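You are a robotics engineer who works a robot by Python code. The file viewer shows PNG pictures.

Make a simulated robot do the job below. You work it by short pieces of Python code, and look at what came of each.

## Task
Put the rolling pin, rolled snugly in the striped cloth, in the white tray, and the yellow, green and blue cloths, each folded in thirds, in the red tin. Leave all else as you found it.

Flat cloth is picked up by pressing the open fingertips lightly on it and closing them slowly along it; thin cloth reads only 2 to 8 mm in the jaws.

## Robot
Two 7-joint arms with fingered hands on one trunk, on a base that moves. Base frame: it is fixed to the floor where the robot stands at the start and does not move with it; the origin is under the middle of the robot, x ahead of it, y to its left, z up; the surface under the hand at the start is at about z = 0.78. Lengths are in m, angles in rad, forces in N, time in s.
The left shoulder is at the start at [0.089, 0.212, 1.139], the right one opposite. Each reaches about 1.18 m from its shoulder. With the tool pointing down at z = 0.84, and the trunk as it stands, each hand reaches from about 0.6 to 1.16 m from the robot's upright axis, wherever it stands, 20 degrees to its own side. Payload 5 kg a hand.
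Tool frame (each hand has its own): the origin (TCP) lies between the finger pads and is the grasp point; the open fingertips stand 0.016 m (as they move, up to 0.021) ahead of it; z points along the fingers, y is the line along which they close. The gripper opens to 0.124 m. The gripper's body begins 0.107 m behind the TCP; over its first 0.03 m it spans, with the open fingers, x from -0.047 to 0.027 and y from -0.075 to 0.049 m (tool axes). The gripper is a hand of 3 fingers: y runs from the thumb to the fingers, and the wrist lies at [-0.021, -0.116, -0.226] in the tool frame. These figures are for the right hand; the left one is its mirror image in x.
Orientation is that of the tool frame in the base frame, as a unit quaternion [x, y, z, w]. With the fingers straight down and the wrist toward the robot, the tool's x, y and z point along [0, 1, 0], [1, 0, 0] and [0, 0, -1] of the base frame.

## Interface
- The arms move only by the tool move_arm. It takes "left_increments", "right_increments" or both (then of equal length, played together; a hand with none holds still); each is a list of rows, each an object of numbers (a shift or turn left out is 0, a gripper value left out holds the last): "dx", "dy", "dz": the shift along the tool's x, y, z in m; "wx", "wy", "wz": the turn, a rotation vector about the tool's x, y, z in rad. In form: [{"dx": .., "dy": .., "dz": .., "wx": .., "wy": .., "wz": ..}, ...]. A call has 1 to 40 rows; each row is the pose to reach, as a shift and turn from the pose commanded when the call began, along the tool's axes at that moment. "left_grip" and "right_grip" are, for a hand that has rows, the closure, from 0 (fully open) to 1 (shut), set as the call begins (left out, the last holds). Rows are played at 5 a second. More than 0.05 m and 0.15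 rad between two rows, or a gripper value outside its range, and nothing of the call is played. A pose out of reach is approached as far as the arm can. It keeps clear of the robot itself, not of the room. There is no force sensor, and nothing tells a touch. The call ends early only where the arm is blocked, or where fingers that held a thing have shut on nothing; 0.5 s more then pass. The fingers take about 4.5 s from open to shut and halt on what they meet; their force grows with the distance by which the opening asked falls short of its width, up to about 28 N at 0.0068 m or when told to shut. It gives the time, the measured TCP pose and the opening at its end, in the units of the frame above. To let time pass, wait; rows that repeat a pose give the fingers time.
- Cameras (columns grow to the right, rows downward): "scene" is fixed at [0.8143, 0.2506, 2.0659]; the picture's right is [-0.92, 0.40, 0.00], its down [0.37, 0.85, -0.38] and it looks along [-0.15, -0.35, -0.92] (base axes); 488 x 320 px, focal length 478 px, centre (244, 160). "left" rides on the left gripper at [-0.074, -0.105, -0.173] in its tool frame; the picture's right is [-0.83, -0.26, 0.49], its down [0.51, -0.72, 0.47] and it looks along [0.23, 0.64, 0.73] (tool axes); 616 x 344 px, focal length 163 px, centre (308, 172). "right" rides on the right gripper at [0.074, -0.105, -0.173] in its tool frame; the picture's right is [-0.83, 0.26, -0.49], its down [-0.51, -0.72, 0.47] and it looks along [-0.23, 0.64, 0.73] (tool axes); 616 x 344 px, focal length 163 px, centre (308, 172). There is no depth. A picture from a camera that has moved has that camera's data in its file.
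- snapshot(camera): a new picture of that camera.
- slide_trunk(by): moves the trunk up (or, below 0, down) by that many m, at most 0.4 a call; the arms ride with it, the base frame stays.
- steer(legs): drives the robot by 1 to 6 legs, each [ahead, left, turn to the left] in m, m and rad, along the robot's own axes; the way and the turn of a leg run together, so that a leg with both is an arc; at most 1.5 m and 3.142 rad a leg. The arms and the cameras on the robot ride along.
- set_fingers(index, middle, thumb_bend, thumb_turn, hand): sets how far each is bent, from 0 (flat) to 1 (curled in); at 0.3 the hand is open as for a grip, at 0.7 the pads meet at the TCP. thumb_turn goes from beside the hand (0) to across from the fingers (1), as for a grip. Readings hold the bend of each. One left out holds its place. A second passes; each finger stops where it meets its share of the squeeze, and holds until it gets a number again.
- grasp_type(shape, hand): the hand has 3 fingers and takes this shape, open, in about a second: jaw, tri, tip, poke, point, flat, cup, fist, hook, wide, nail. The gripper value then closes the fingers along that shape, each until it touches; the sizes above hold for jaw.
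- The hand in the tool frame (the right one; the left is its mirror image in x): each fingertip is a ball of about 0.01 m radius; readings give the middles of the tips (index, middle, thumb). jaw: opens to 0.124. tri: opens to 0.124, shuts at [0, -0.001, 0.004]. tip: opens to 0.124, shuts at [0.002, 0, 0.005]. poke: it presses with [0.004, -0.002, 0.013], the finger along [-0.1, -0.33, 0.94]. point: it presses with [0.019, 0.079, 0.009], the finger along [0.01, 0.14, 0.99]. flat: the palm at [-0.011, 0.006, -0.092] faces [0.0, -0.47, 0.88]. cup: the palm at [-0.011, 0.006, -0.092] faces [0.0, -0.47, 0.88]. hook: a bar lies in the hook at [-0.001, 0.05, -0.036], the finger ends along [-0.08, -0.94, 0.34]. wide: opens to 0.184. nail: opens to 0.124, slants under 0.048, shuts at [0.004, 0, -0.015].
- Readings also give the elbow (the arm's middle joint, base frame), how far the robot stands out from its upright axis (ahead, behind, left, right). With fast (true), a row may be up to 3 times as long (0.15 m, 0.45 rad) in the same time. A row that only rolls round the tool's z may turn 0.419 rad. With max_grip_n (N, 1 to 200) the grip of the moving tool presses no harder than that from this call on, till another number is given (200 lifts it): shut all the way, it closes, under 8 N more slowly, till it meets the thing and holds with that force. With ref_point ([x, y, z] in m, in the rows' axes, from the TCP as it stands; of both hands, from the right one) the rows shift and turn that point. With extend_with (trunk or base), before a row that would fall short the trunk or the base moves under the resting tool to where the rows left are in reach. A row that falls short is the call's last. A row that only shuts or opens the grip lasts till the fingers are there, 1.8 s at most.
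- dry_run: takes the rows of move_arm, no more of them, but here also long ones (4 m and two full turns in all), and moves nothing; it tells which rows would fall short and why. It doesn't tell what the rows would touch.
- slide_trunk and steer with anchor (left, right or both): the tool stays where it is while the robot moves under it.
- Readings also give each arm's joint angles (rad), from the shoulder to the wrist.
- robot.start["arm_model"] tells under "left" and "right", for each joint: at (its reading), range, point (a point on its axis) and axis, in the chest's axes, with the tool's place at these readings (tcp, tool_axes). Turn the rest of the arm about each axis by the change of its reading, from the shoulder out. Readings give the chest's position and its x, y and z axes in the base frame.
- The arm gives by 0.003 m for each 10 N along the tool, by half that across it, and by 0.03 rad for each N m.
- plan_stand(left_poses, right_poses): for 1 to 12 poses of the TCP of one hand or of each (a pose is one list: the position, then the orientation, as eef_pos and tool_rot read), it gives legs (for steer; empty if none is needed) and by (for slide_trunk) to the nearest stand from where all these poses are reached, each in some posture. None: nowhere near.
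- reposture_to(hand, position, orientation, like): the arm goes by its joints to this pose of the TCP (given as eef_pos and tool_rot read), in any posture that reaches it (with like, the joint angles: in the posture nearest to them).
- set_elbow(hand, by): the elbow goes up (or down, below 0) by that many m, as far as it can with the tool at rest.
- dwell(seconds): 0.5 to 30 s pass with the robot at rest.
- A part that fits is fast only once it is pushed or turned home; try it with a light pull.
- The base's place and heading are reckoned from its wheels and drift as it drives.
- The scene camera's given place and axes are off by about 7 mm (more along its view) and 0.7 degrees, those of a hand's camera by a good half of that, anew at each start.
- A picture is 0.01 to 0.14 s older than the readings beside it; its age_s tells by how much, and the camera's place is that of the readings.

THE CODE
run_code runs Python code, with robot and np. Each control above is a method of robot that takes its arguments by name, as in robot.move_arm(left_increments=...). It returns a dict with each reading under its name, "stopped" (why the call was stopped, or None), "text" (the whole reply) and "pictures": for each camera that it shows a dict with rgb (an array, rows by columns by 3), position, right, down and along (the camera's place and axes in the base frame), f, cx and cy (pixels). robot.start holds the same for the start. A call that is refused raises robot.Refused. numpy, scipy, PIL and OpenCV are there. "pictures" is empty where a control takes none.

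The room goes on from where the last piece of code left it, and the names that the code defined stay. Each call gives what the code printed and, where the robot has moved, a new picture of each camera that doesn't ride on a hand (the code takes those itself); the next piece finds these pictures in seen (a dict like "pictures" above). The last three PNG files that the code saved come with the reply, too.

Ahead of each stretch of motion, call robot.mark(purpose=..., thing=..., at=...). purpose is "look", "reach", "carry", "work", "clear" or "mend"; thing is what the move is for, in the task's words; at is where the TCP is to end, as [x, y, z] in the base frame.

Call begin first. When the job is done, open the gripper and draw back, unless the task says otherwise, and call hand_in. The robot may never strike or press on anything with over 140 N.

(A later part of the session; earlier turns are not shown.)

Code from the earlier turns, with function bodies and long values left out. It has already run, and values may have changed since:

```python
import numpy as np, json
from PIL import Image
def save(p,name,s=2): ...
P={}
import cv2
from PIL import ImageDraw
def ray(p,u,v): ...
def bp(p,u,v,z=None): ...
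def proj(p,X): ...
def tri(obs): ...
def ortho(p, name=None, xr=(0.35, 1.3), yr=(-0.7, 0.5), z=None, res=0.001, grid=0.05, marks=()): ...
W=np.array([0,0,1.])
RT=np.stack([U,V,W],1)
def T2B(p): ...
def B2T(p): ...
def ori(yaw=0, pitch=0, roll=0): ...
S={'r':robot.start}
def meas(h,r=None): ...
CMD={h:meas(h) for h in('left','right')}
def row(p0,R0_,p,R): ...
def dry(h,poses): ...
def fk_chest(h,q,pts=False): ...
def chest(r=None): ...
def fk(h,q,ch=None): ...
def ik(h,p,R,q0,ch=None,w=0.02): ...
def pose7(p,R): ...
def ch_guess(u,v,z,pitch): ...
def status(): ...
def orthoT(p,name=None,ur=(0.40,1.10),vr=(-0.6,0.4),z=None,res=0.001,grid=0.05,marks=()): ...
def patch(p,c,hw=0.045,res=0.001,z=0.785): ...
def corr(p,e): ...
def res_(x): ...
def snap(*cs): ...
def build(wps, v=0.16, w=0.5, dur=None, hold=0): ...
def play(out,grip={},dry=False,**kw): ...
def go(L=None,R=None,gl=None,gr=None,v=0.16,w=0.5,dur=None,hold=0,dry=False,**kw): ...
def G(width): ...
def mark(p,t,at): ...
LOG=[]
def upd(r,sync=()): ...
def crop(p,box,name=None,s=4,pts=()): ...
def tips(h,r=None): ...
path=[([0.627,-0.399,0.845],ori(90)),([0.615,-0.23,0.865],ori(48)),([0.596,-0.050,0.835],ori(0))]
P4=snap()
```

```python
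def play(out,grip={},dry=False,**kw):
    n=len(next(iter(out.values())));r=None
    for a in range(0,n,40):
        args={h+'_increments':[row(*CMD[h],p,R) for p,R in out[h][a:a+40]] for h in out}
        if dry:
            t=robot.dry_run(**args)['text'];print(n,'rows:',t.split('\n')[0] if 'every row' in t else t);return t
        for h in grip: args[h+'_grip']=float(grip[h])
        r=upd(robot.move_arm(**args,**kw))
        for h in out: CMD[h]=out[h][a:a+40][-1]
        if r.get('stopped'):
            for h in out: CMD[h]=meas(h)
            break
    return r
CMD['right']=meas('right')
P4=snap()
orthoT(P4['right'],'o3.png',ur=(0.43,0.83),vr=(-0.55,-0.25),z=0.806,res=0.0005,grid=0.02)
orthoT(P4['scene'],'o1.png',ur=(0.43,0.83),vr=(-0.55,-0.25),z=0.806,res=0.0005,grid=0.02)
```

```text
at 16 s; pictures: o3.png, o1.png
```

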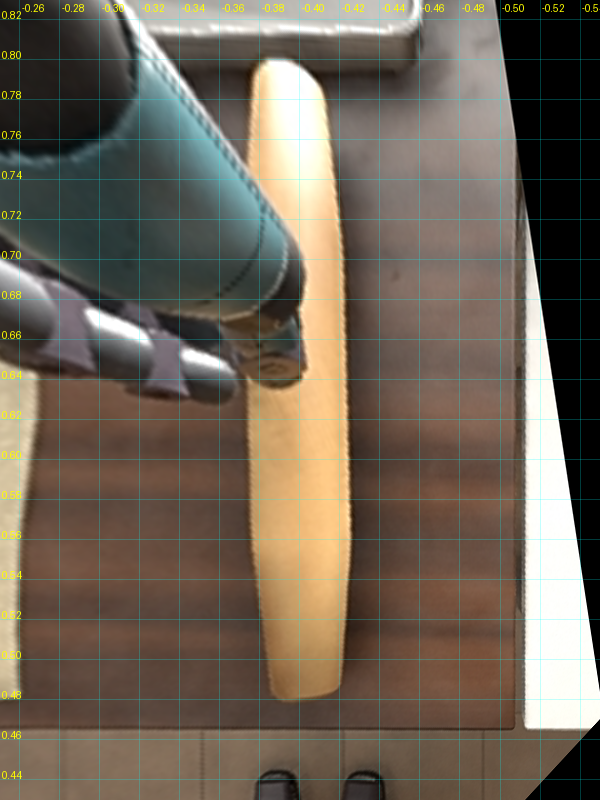

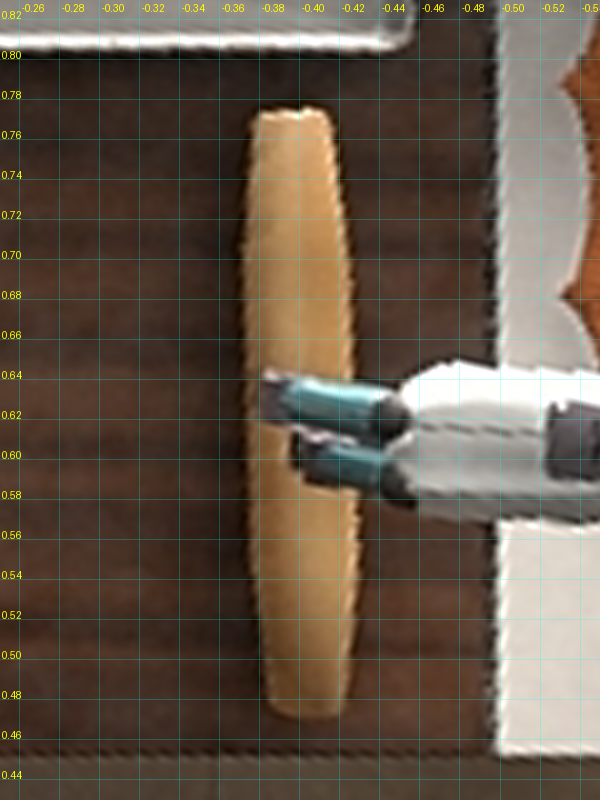

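```python
mark('mend','rolling pin',[0.631,-0.401,0.802])
go(R=[([0.631,-0.401,0.85],ori(91))],gr=G(0.082),dur=[1.6]);print(S['r']['right_grip_width'])
go(R=[([0.631,-0.401,0.802],ori(91))],v=0.05,hold=1);status();print(S['r']['right_fingertips'],[np.round(B2T(t),4) for t in tips('right')])
```

```text
0.0847
left T [0.7687 0.0789 1.0318] err(T) [ 0.8  1.1 -0.6] rot err [0. 0. 0.] w 0.1238 q [1.358, 0.415, -0.431, 1.726, 0.487, -1.754, 0.463] elbow [0.365 0.288 0.977]
right T [ 0.6313 -0.4018  0.8017] err(T) [ 0.3 -0.8 -0.3] rot err [-0.002 -0.002 -0.   ] w 0.0847 q [1.103, 0.756, -0.518, 1.515, 1.52, -1.548, -1.208] elbow [ 0.231 -0.63   0.961]
t 19.5
[[0.0086, 0.0507, 0.0049], [-0.0157, 0.05, 0.0049], [-0.0003, -0.0518, 0.0045]] [array([ 0.6219, -0.3513,  0.7969]), array([ 0.6462, -0.3515,  0.7969]), array([ 0.6326, -0.4536,  0.7971])]
at 19 s; pictures: scene
```

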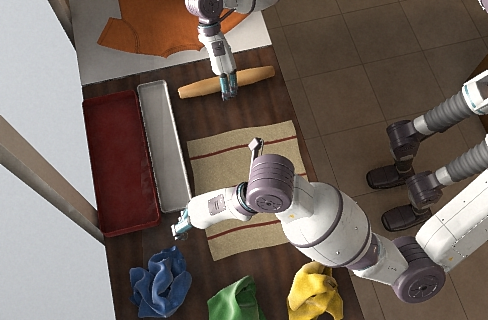

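```python
go(R=[([0.631,-0.401,0.7965],ori(91))],v=0.03,hold=1);status();print(S['r']['right_fingertips'],[np.round(B2T(t),4) for t in tips('right')])
```

```text
left T [0.7686 0.0789 1.0318] err(T) [ 0.7  1.1 -0.6] rot err [0. 0. 0.] w 0.1238 q [1.356, 0.415, -0.431, 1.726, 0.487, -1.754, 0.463] elbow [0.365 0.288 0.977]
right T [ 0.6311 -0.4015  0.7967] err(T) [ 0.1 -0.5  0.2] rot err [-0.002 -0.002 -0.   ] w 0.0847 q [1.098, 0.754, -0.518, 1.51, 1.518, -1.543, -1.213] elbow [ 0.23  -0.629  0.96 ]
t 19.9
[[0.0086, 0.0507, 0.0049], [-0.0157, 0.05, 0.0049], [-0.0003, -0.0518, 0.0045]] [array([ 0.6216, -0.3509,  0.7919]), array([ 0.6459, -0.3512,  0.7919]), array([ 0.6323, -0.4532,  0.7921])]
at 20 s; pictures: scene
```

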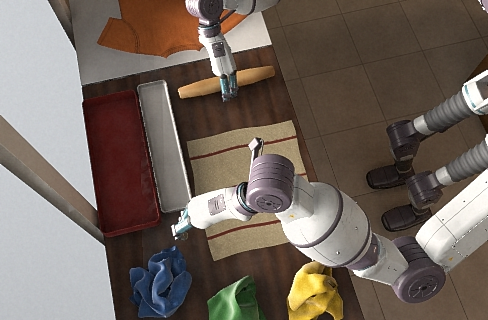

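```python
r=go(R=[None],gr=1,max_grip_n=25);status();print(S['r']['right_fingertips'],S['r']['right_bend'])
P4=snap();crop(P4['right'],(170,90,430,290),'c1.png',4,tips('right'))
orthoT(P4['right'],'o3.png',ur=(0.43,0.83),vr=(-0.55,-0.25),z=0.804,res=0.0005,grid=0.02)
orthoT(P4['scene'],'o1.png',ur=(0.43,0.83),vr=(-0.55,-0.25),z=0.804,res=0.0005,grid=0.02)
```

```text
left T [0.7687 0.0792 1.0318] err(T) [ 0.8  1.4 -0.6] rot err [0. 0. 0.] w 0.1238 q [1.358, 0.415, -0.431, 1.726, 0.487, -1.754, 0.463] elbow [0.365 0.288 0.977]
right T [ 0.6314 -0.4009  0.7965] err(T) [0.4 0.1 0. ] rot err [-0.004 -0.002 -0.   ] w 0.0422 q [1.098, 0.754, -0.518, 1.51, 1.518, -1.543, -1.213] elbow [ 0.23  -0.629  0.959]
t 23.5
[[0.009, 0.0339, 0.0044], [-0.0149, 0.0364, 0.0051], [-0.0002, -0.0207, 0.0021]] [0.54, 0.54, 0.61, 1.0]
at 24 s; pictures: scene, c1.png, o3.png, o1.png
```

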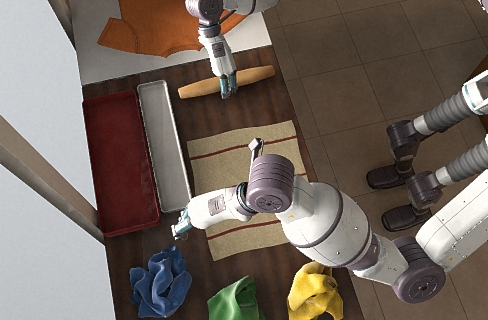

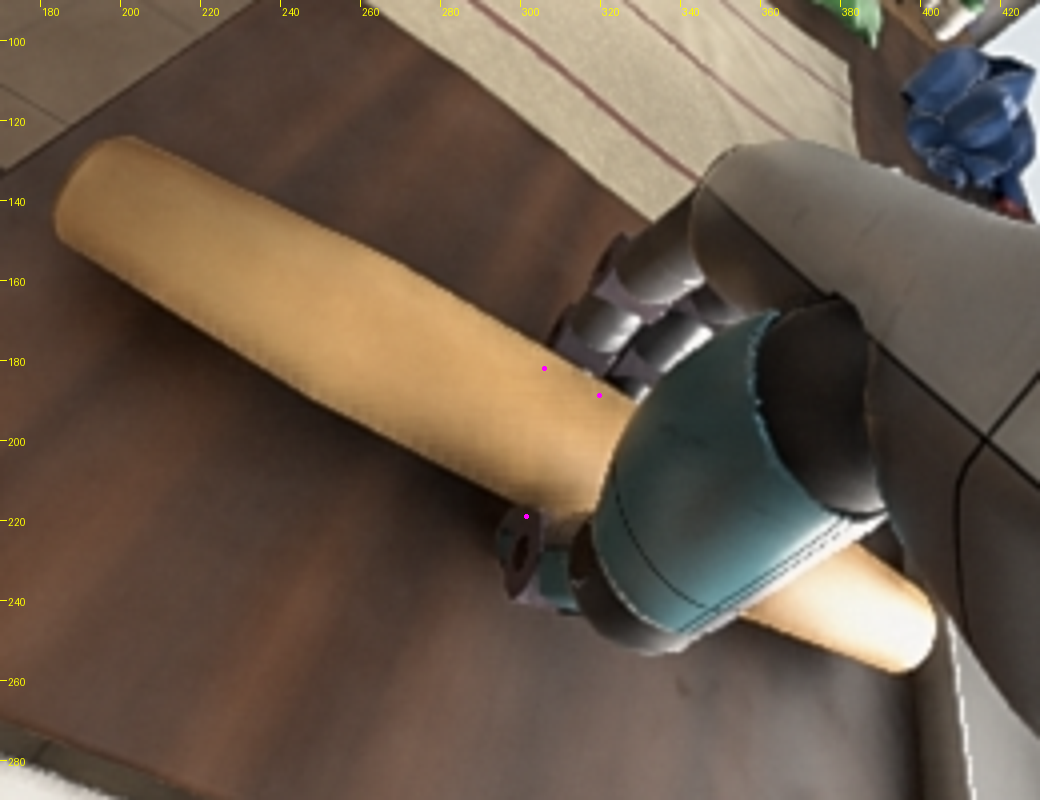

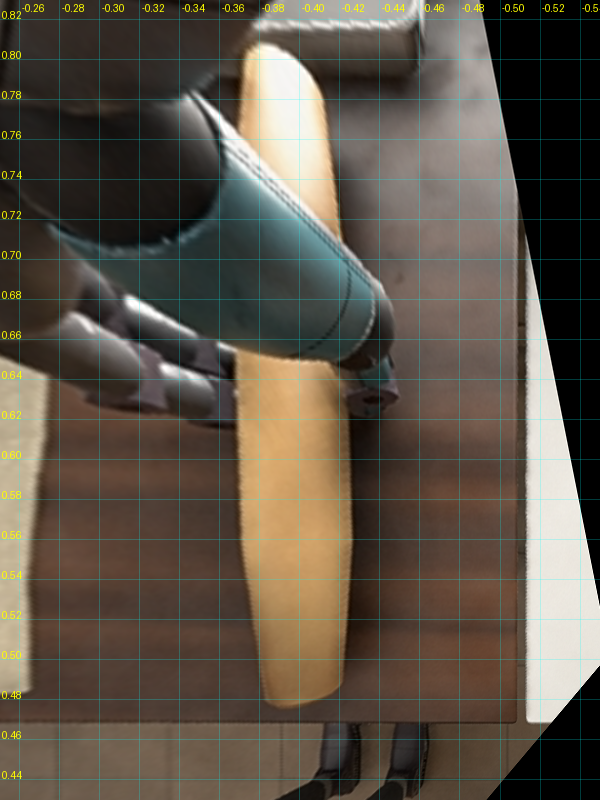

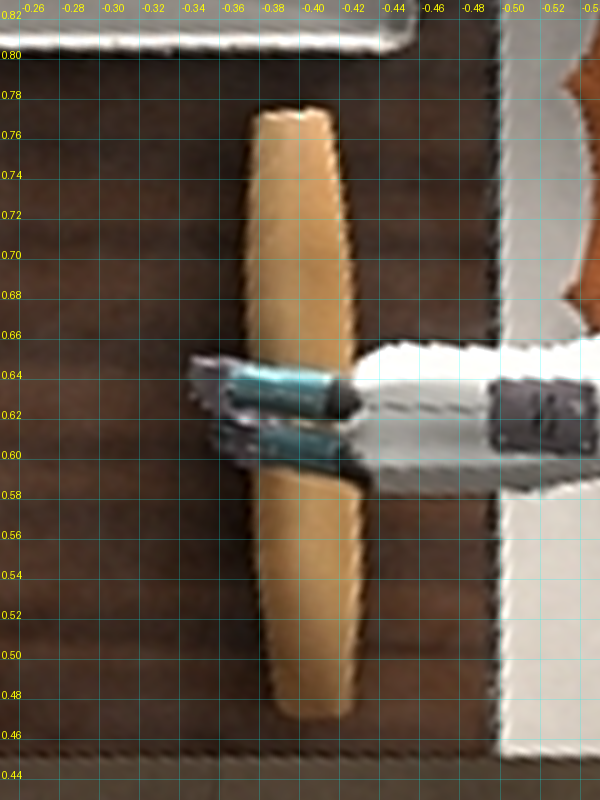

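```python
mark('carry','rolling pin',[0.598,-0.053,0.800])
path=[([0.631,-0.399,0.825],ori(91)),([0.617,-0.23,0.848],ori(48)),([0.598,-0.053,0.818],ori(-1))]
go(R=path,v=[0.05,0.15,0.15],hold=1);status();print(S['r']['right_fingertips'])
P4=snap()
orthoT(P4['right'],'o3.png',ur=(0.42,0.85),vr=(-0.3,0.2),z=0.785,res=0.0006,grid=0.05)
orthoT(P4['right'],'o2.png',ur=(0.42,0.85),vr=(-0.3,0.2),z=0.825,res=0.0006,grid=0.05)
save(P4['left'],'left.png')
```

```text
left T [0.7688 0.0788 1.0316] err(T) [ 1.   1.1 -0.8] rot err [0. 0. 0.] w 0.1238 q [1.358, 0.415, -0.431, 1.726, 0.487, -1.754, 0.463] elbow [0.365 0.288 0.977]
right T [ 0.5978 -0.0533  0.8176] err(T) [-0.2 -0.3 -0.4] rot err [ 0.     0.003 -0.002] w 0.0415 q [0.986, 0.206, -0.773, 1.96, 0.047, -1.717, 0.808] elbow [ 0.25  -0.388  0.834]
t 27.8
[[0.009, 0.0339, 0.0044], [-0.0149, 0.0364, 0.0051], [0.0, -0.0212, 0.0031]]
at 28 s; pictures: scene, o3.png, o2.png, left.png
```

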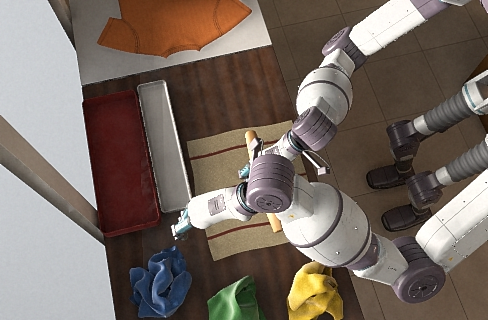

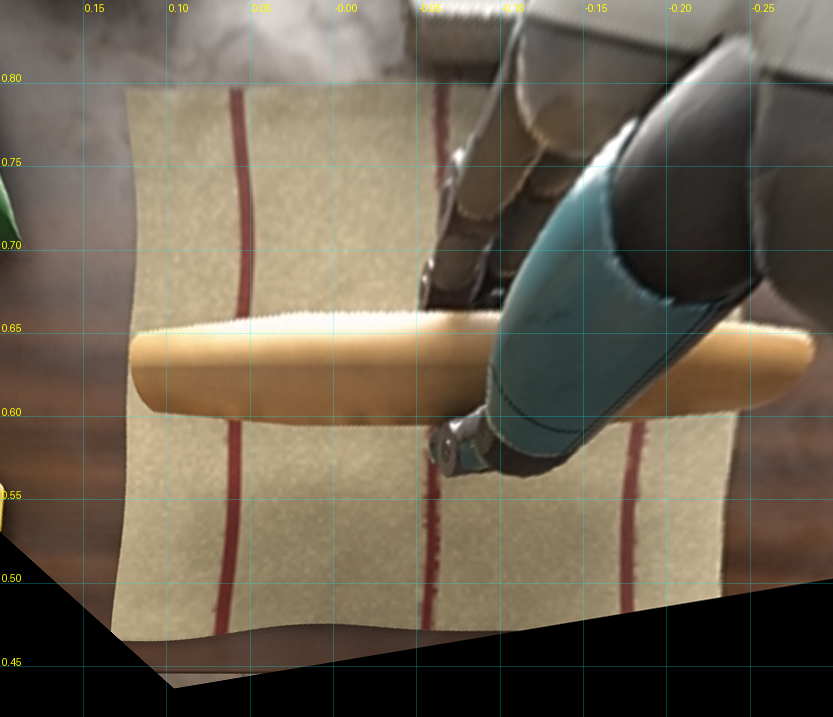

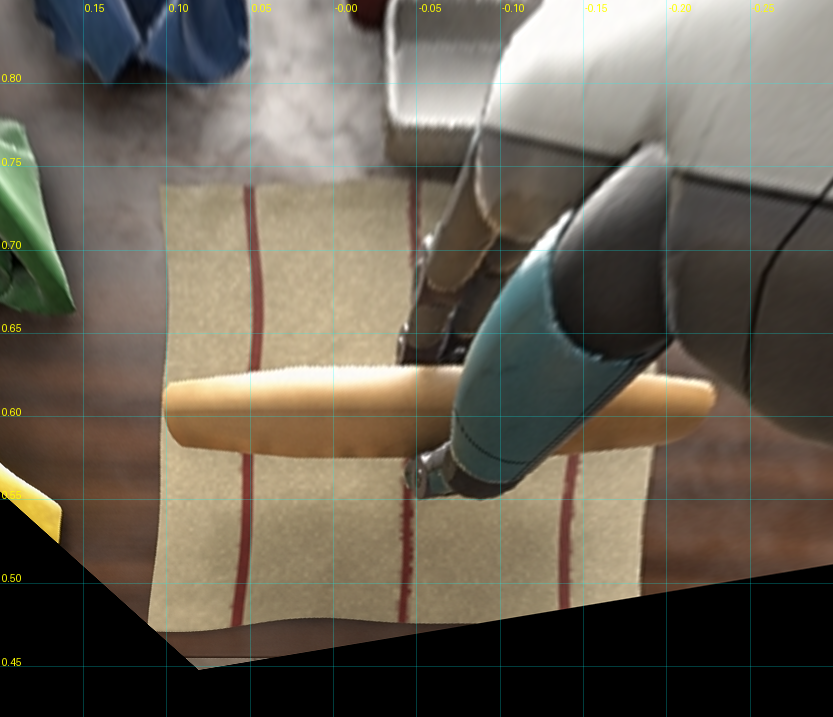

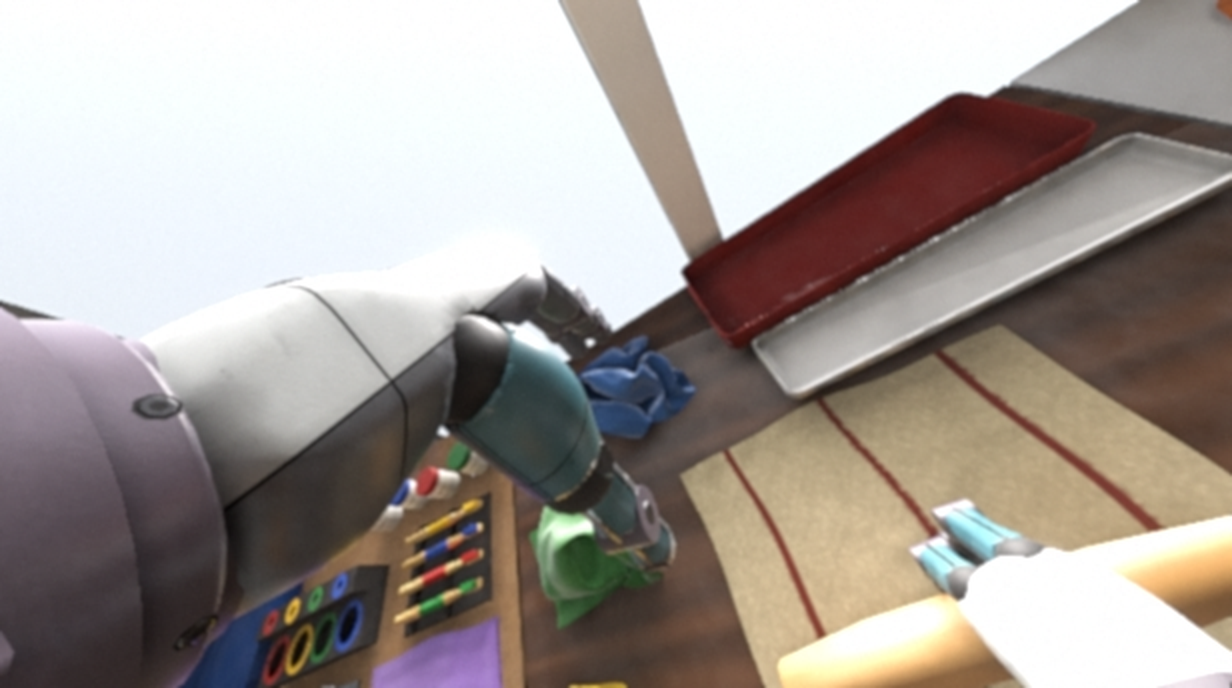

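```python
go(R=[([0.598,-0.054,0.7985],ori(-1))],v=0.04,hold=1);status()
mark('clear','rolling pin',[0.598,-0.054,0.86])
go(R=[None],gr=G(0.07));print(S['r']['right_grip_width'])
go(R=[([0.598,-0.054,0.858],ori(-1))],v=0.1)
mark('reach','striped cloth',[0.497,-0.172,0.795])
Lp=[([0.66,0.085,0.97],ori(0)),([0.498,0.06,0.815],ori(0))]
Rp=[([0.545,-0.15,0.862],ori(0)),([0.496,-0.172,0.815],ori(0))]
t=go(L=Lp,R=Rp,dry=True)
if 'every row' in t:
    go(L=Lp,R=Rp,gl=G(0.03),gr=G(0.03),v=0.12,hold=1);status()
    P4=snap()
    orthoT(P4['right'],'o3.png',ur=(0.40,0.75),vr=(-0.3,0.2),z=0.784,res=0.0005,grid=0.05)
    orthoT(P4['left'],'o2.png',ur=(0.40,0.75),vr=(-0.3,0.2),z=0.784,res=0.0005,grid=0.05)
    print(S['r']['left_fingertips'],S['r']['right_fingertips'])
```

```text
left T [0.7685 0.0788 1.032 ] err(T) [ 0.7  1.  -0.4] rot err [0. 0. 0.] w 0.1238 q [1.356, 0.415, -0.431, 1.726, 0.487, -1.754, 0.463] elbow [0.365 0.288 0.977]
right T [ 0.5979 -0.0542  0.7997] err(T) [-0.1 -0.2  1.2] rot err [-0.005  0.003 -0.004] w 0.0413 q [0.97, 0.22, -0.789, 1.944, 0.04, -1.677, 0.822] elbow [ 0.243 -0.395  0.831]
t 28.8
0.0706
11 rows: every row is in reach
left T [0.4985 0.0614 0.8149] err(T) [ 0.5  1.4 -0.1] rot err [-0.001  0.004  0.001] w 0.0299 q [0.654, 0.595, -0.452, 2.334, 0.246, -1.632, 0.712] elbow [0.106 0.365 0.842]
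right T [ 0.4957 -0.173   0.8151] err(T) [-0.3 -1.   0.1] rot err [ 0.003 -0.     0.004] w 0.0282 q [0.815, 0.501, -0.712, 2.293, 0.152, -1.726, 0.855] elbow [ 0.164 -0.523  0.837]
t 34.9
[[-0.0084, 0.0241, 0.0049], [0.015, 0.025, 0.0047], [0.0001, -0.0269, 0.0028]] [[0.0088, 0.0243, 0.0046], [-0.0142, 0.0257, 0.0049], [-0.0004, -0.0258, 0.0035]]
at 35 s; pictures: scene, o3.png, o2.png
```

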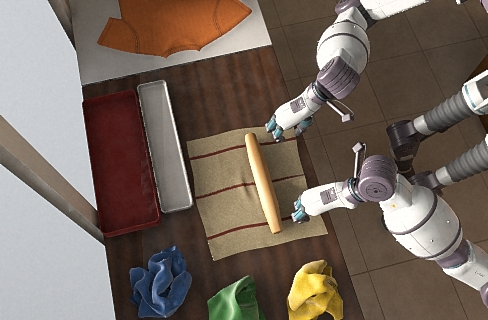

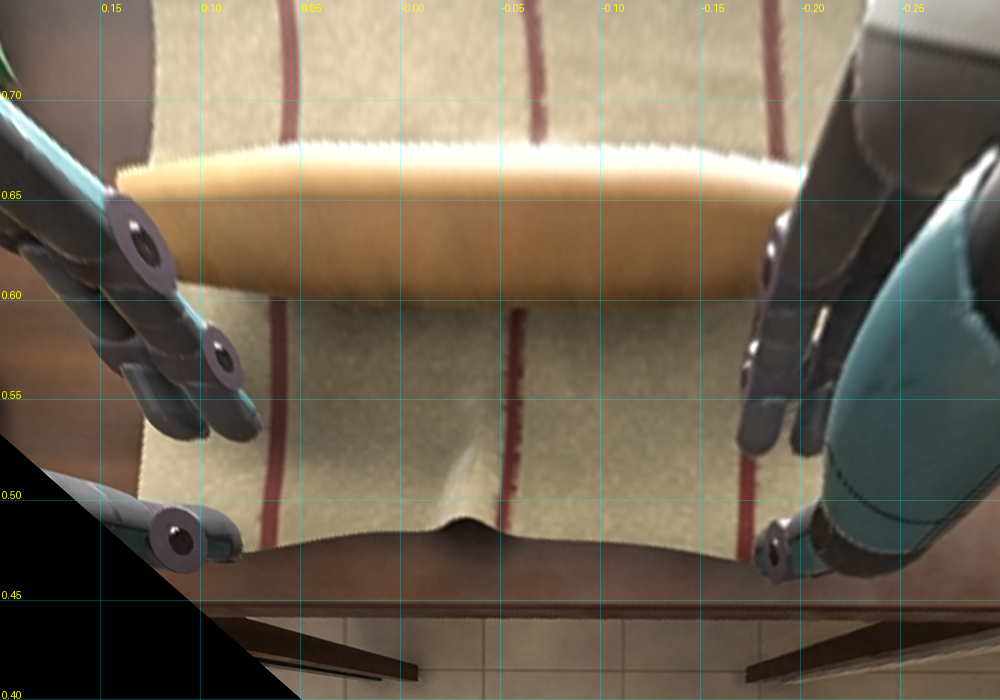

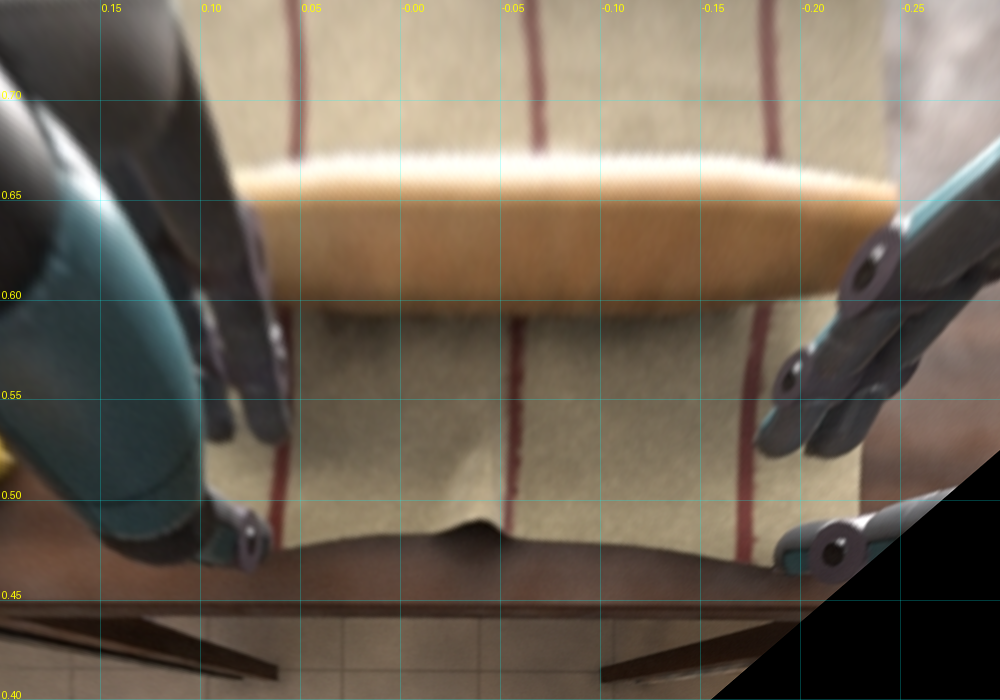

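```python
go(L=[([0.505,0.06,0.796],ori(0))],R=[([0.500,-0.172,0.796],ori(0))],v=0.04,hold=1);status()
print([np.round(B2T(t),4) for t in tips('left')],[np.round(B2T(t),4) for t in tips('right')])
```

```text
left T [0.5054 0.0617 0.7969] err(T) [0.4 1.7 0.9] rot err [-0.004  0.005 -0.002] w 0.0299 q [0.639, 0.592, -0.461, 2.297, 0.229, -1.585, 0.709] elbow [0.099 0.363 0.84 ]
right T [ 0.4997 -0.1722  0.7998] err(T) [-0.3 -0.2  3.8] rot err [-0.003  0.003  0.004] w 0.0281 q [0.805, 0.51, -0.726, 2.267, 0.138, -1.681, 0.866] elbow [ 0.158 -0.526  0.837]
t 36.1
[array([0.5295, 0.0533, 0.7921]), array([0.5304, 0.0767, 0.7924]), array([0.4785, 0.0617, 0.794 ])] [array([ 0.5238, -0.1641,  0.7955]), array([ 0.5232, -0.1876,  0.795 ]), array([ 0.4739, -0.1725,  0.7962])]
at 36 s; pictures: scene
```

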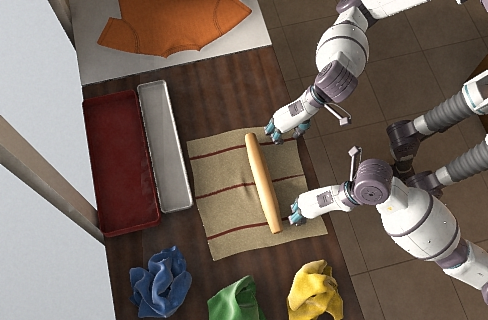

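```python
mark('work','striped cloth',[0.500,-0.172,0.797])
go(L=[([0.505,0.06,0.7935],ori(0,2))],R=[([0.500,-0.172,0.7965],ori(0,2))],dur=[0.2])
go(L=[None],R=[None],gl=1,gr=1,max_grip_n=25);status()
print(S['r']['left_fingertips'],S['r']['right_fingertips'])
P4=snap()
def focus(p,X,half=60,s=5,pts=()):
    uv,_=proj(p,X);c=np.round(uv).astype(int);return crop(p,(int(c[0]-half),int(c[1]-half),int(c[0]+half),int(c[1]+half)),None,s,pts)
def cat(ims,name):
    Wd=sum(i.width for i in ims);H=max(i.height for i in ims);I=Image.new('RGB',(Wd,H));x=0
    for i in ims: I.paste(i,(x,0));x+=i.width
    I.save(name)
def virt(p,X,fov=0.2,n=600,pts=()):
    # upright view centred on X, fov m wide at X
    o=np.array(p['position']);a=X-o;dist=np.linalg.norm(a);a=a/dist
    rt=np.cross(a,W);rt=rt/np.linalg.norm(rt);dn=np.cross(a,rt);f=n*dist/fov
    g=(np.arange(n)+0.5-n/2)/f;A,B=np.meshgrid(g,g)
    uv,w=proj(p,o+a+A[...,None]*rt+B[...,None]*dn);uv[w<=0.01]=-100
    I=Image.fromarray(cv2.remap(p['rgb'],(uv[...,0]-0.5).astype(np.float32),(uv[...,1]-0.5).astype(np.float32),cv2.INTER_CUBIC))
    q=dict(position=o,right=rt,down=dn,along=a,f=f,cx=n/2,cy=n/2,rgb=np.array(I));D=ImageDraw.Draw(I)
    for Y in pts:
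        c,_=proj(q,Y);D.ellipse([c[0]-2,c[1]-2,c[0]+2,c[1]+2],fill=(255,0,255))
    I.cam=q;return I
def pinchview(Pp,fov=0.16):
    cat([virt(Pp['right'],meas('left')[0],fov),virt(Pp['left'],meas('right')[0],fov)],'c1.png')
    cat([virt(Pp['left'],meas('left')[0],fov),virt(Pp['right'],meas('right')[0],fov)],'c2.png')
pinchview(P4)
```

```text
left T [0.5034 0.0607 0.7974] err(T) [-1.6  0.7  3.9] rot err [-0.001 -0.002  0.001] w 0.0 q [0.618, 0.597, -0.461, 2.309, 0.202, -1.553, 0.716] elbow [0.092 0.366 0.839]
right T [ 0.4986 -0.1715  0.7997] err(T) [-1.4  0.5  3.2] rot err [ 0.004  0.002 -0.007] w 0.0 q [0.794, 0.518, -0.735, 2.278, 0.113, -1.655, 0.866] elbow [ 0.154 -0.53   0.837]
t 39.4
[[-0.0112, 0.0004, 0.0041], [0.015, -0.0014, 0.0045], [0.0007, -0.0079, 0.004]] [[0.007, 0.0042, 0.0044], [-0.0157, 0.0003, 0.0041], [-0.0007, -0.0069, 0.0039]]
at 40 s; pictures: scene, c1.png, c2.png
```

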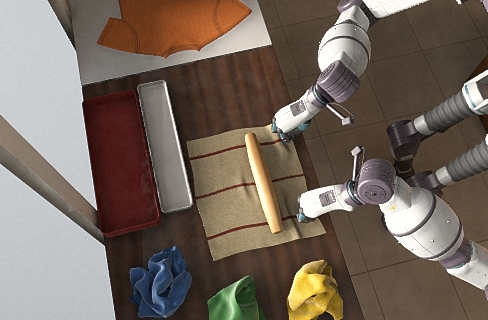

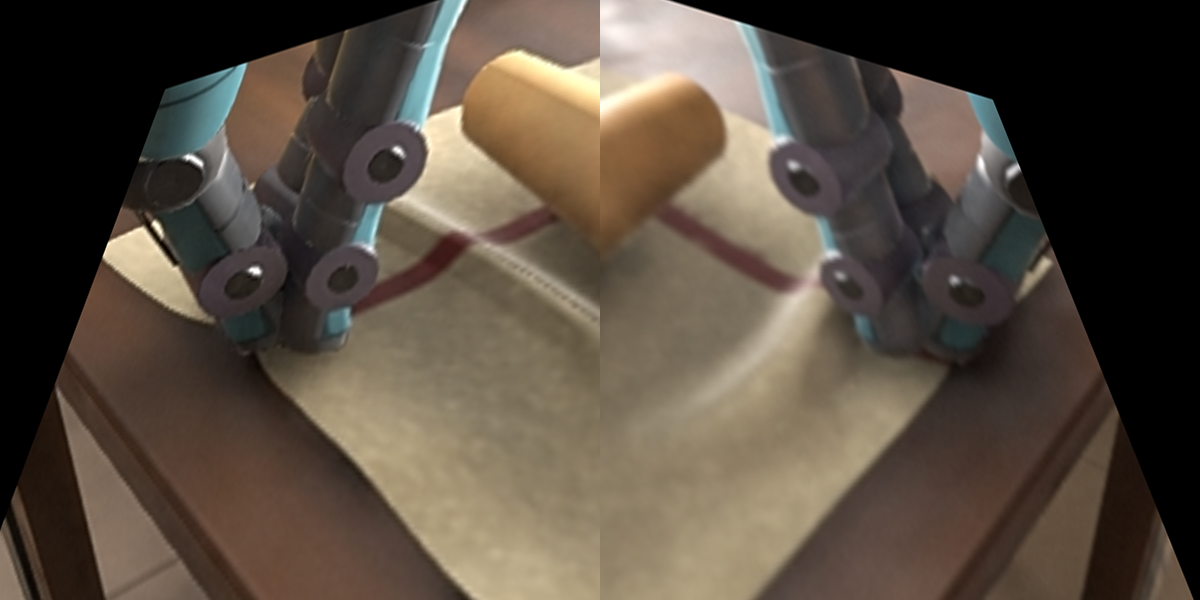

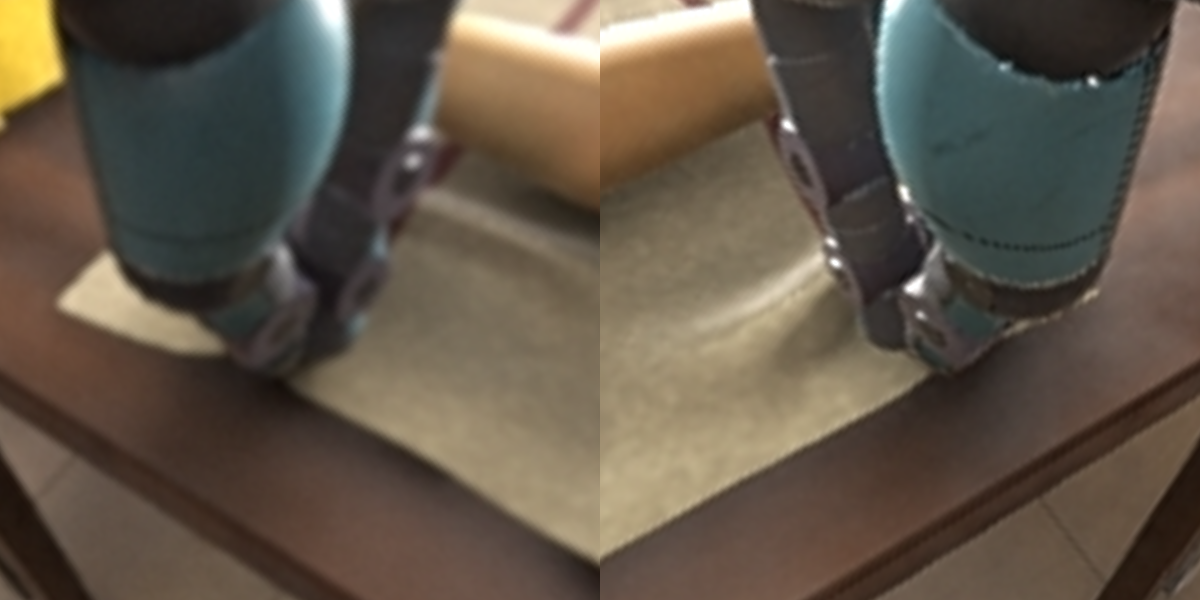

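```python
mark('mend','striped cloth',[0.510,-0.172,0.796])
go(L=[([0.514,0.06,0.7945],ori(0,1.5))],R=[([0.510,-0.172,0.797],ori(0,1.5))],gl=G(0.054),gr=G(0.054),dur=[2.2]);status()
go(L=[([0.514,0.06,0.793],ori(0,0.2))],R=[([0.510,-0.172,0.7955],ori(0,0.2))],dur=[0.4]);status()
print(S['r']['left_fingertips'],S['r']['right_fingertips'])
P4=snap();pinchview(P4,0.2)
```

```text
left T [0.5116 0.0606 0.7975] err(T) [-2.4  0.6  3. ] rot err [ 0.002 -0.002  0.001] w 0.0534 q [0.641, 0.588, -0.459, 2.285, 0.222, -1.557, 0.705] elbow [0.1   0.362 0.839]
right T [ 0.5009 -0.1713  0.7988] err(T) [-9.1  0.7  1.8] rot err [-0.008 -0.    -0.005] w 0.0547 q [0.798, 0.513, -0.735, 2.267, 0.112, -1.653, 0.864] elbow [ 0.156 -0.529  0.837]
t 44.4
left T [0.5133 0.0608 0.7968] err(T) [-0.7  0.8  3.8] rot err [-0.004 -0.001  0.004] w 0.0541 q [0.649, 0.586, -0.459, 2.278, 0.236, -1.573, 0.698] elbow [0.104 0.361 0.84 ]
right T [ 0.5101 -0.1726  0.7992] err(T) [ 0.1 -0.6  3.7] rot err [-0.009  0.002 -0.002] w 0.0491 q [0.813, 0.506, -0.723, 2.246, 0.141, -1.662, 0.853] elbow [ 0.163 -0.525  0.838]
t 45.3
[[-0.008, 0.0362, 0.0056], [0.0148, 0.037, 0.0053], [0.0004, -0.0375, 0.0029]] [[0.0085, 0.036, 0.0048], [-0.016, 0.0361, 0.0046], [0.0012, -0.0293, 0.0015]]
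at 45 s; pictures: scene, c1.png, c2.png
```

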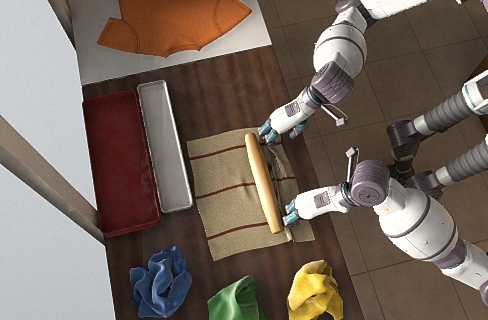

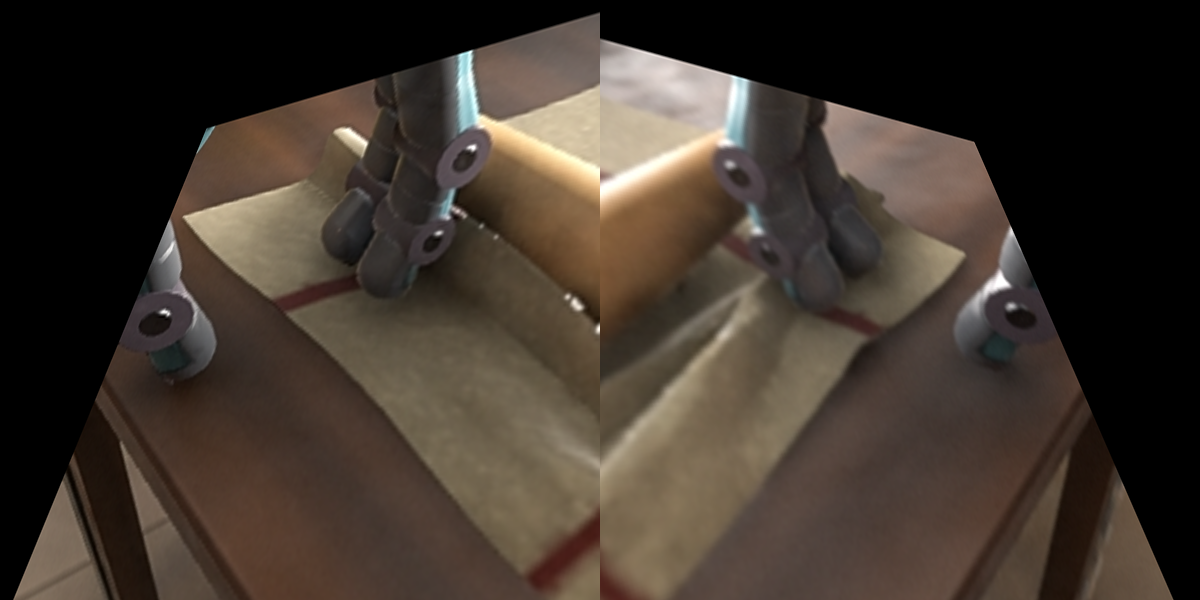

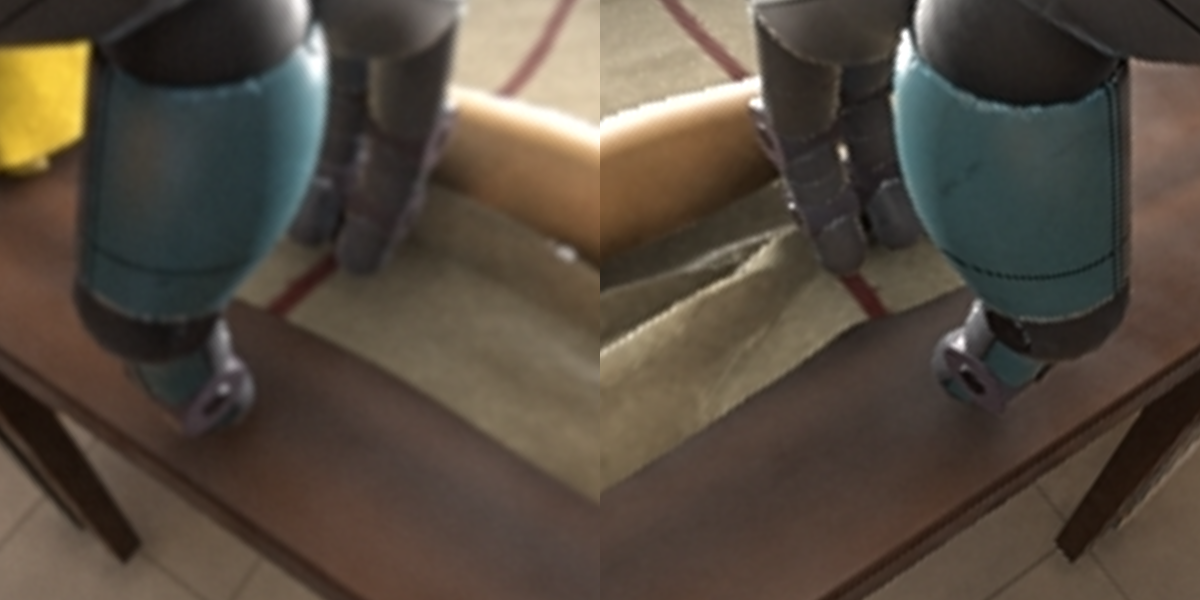

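```python
orthoT(P4['right'],'o3.png',ur=(0.42,0.72),vr=(-0.3,0.2),z=0.784,res=0.0005,grid=0.025,marks=[B2T(t) for t in tips('left')+tips('right')])
orthoT(P4['left'],'o2.png',ur=(0.42,0.72),vr=(-0.3,0.2),z=0.784,res=0.0005,grid=0.025,marks=[B2T(t) for t in tips('left')+tips('right')])
orthoT(P4['scene'],'o1.png',ur=(0.42,0.82),vr=(-0.3,0.2),z=0.784,res=0.0005,grid=0.05)
```

```text
at 45 s; pictures: o3.png, o2.png, o1.png
```

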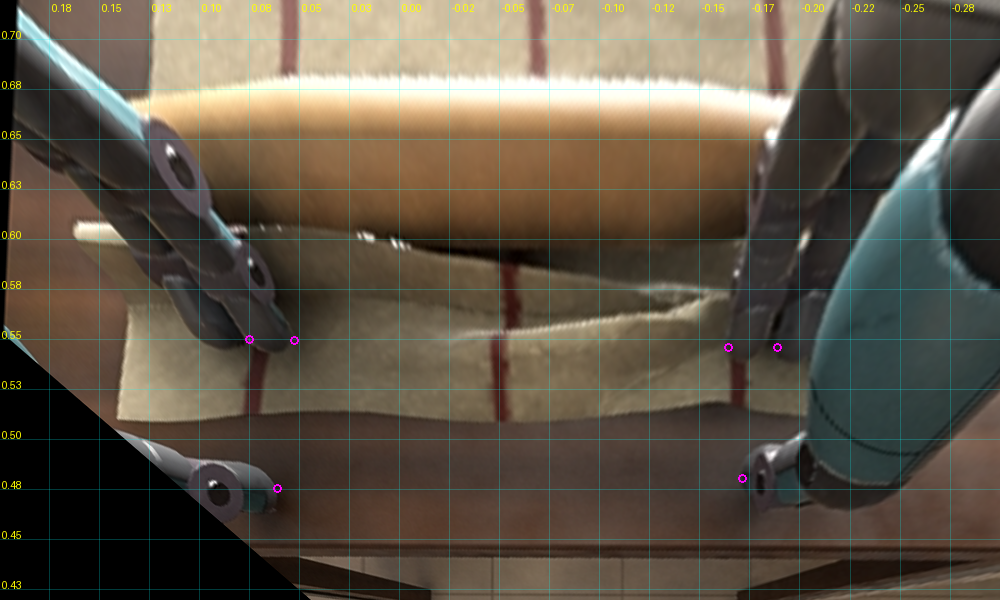

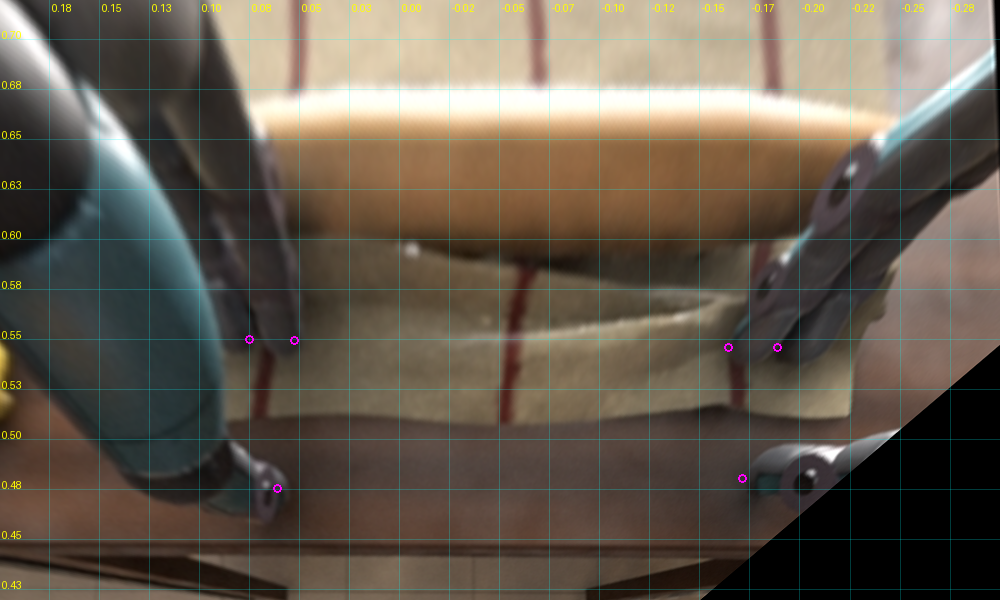

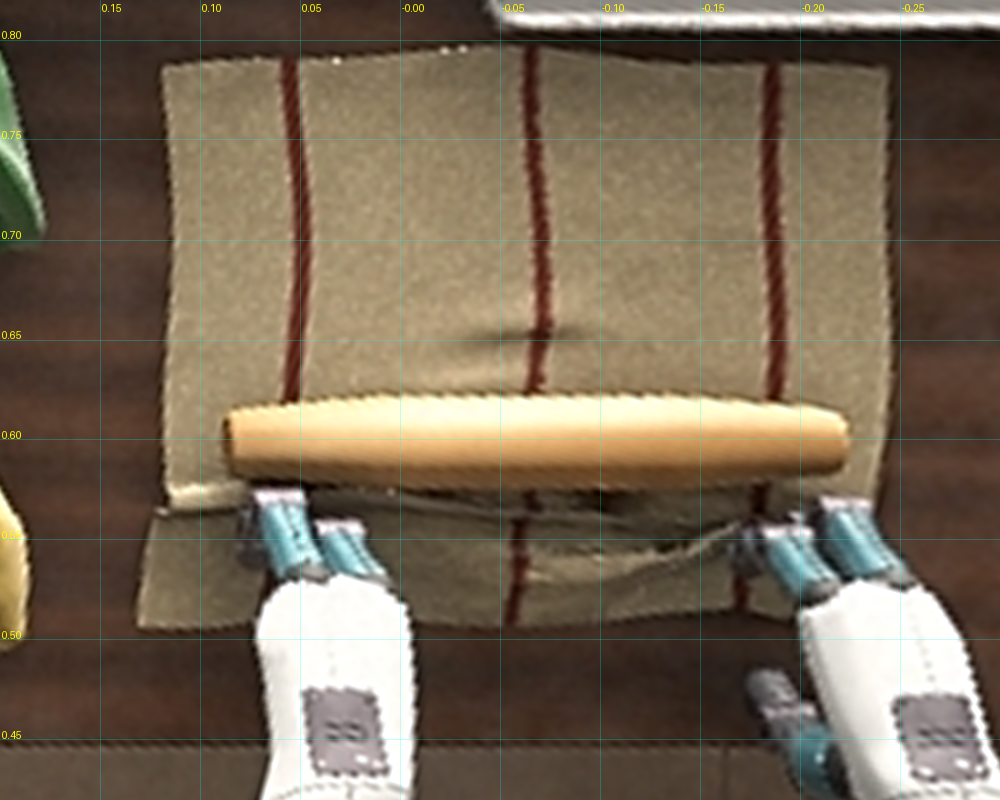

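```python
go(L=[([0.503,0.06,0.7925],ori(0,1.5))],R=[([0.500,-0.172,0.795],ori(0,2.5))],gl=G(0.016),gr=G(0.016),dur=[1.6]);status()
print(S['r']['left_fingertips'],S['r']['right_fingertips'])
P4=snap();pinchview(P4,0.12)
```

```text
left T [0.5034 0.061  0.7951] err(T) [0.4 1.  2.6] rot err [ 0.002 -0.002  0.004] w 0.01 q [0.618, 0.597, -0.457, 2.306, 0.211, -1.555, 0.709] elbow [0.092 0.365 0.839]
right T [ 0.5006 -0.173   0.7984] err(T) [ 0.6 -1.   3.4] rot err [-0.     0.002 -0.002] w 0.0109 q [0.787, 0.518, -0.733, 2.278, 0.098, -1.644, 0.866] elbow [ 0.151 -0.53   0.837]
t 47.5
[[-0.0078, 0.0079, 0.0039], [0.0158, 0.01, 0.0034], [0.0003, -0.0122, 0.0013]] [[0.0074, 0.0122, 0.0046], [-0.0151, 0.0126, 0.0041], [0.0006, -0.0103, 0.0007]]
at 48 s; pictures: scene, c1.png, c2.png
```

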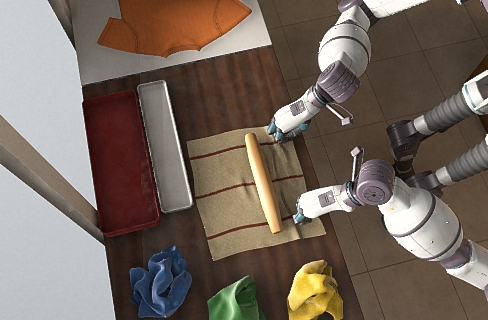

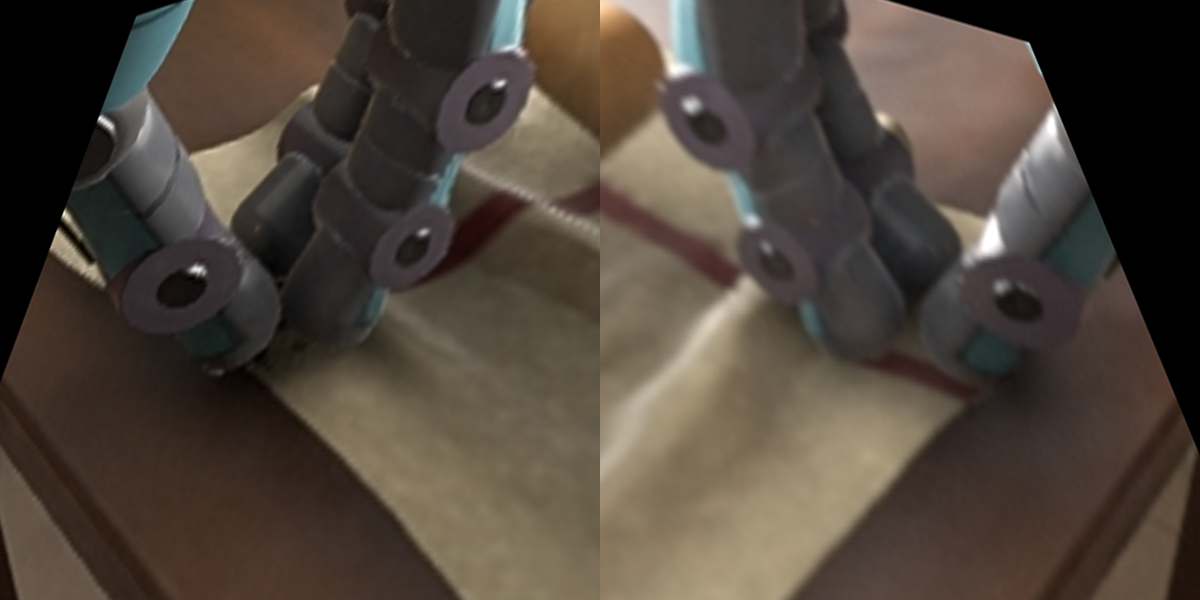

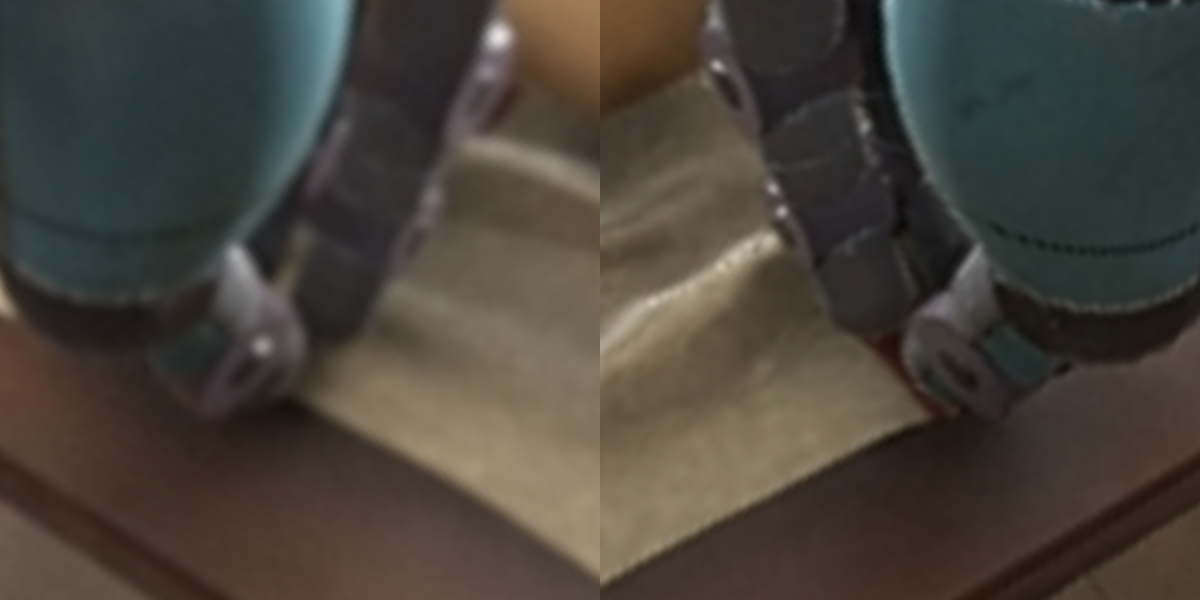

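```python
mk=[B2T(t) for t in tips('left')+tips('right')]
orthoT(P4['right'],'o3.png',ur=(0.42,0.66),vr=(-0.28,0.18),z=0.784,res=0.0004,grid=0.02,marks=mk)
orthoT(P4['left'],'o2.png',ur=(0.42,0.66),vr=(-0.28,0.18),z=0.784,res=0.0004,grid=0.02,marks=mk)
def atF(F,w,yaw=0,pitch=0,roll=0):
    # TCP pose (table frame) that puts the finger tips' middle at F for opening w
    R=ori(yaw,pitch,roll);return (np.array(F,float)-RT.T@R@np.array([0,w/2+0.0105,0.0045]),R)
for pt in(45,55,65):
    go(L=[atF([0.48,0.06,0.80],0.05,0,10),atF([0.46,0.06,0.795],0.05,0,pt)],R=[atF([0.48,-0.172,0.80],0.05,0,10),atF([0.46,-0.172,0.795],0.05,0,pt)],dry=True)
```

```text
8 rows: every row is in reach
10 rows: every row is in reach
12 rows: every row is in reach
at 48 s; pictures: scene, o3.png, o2.png
```

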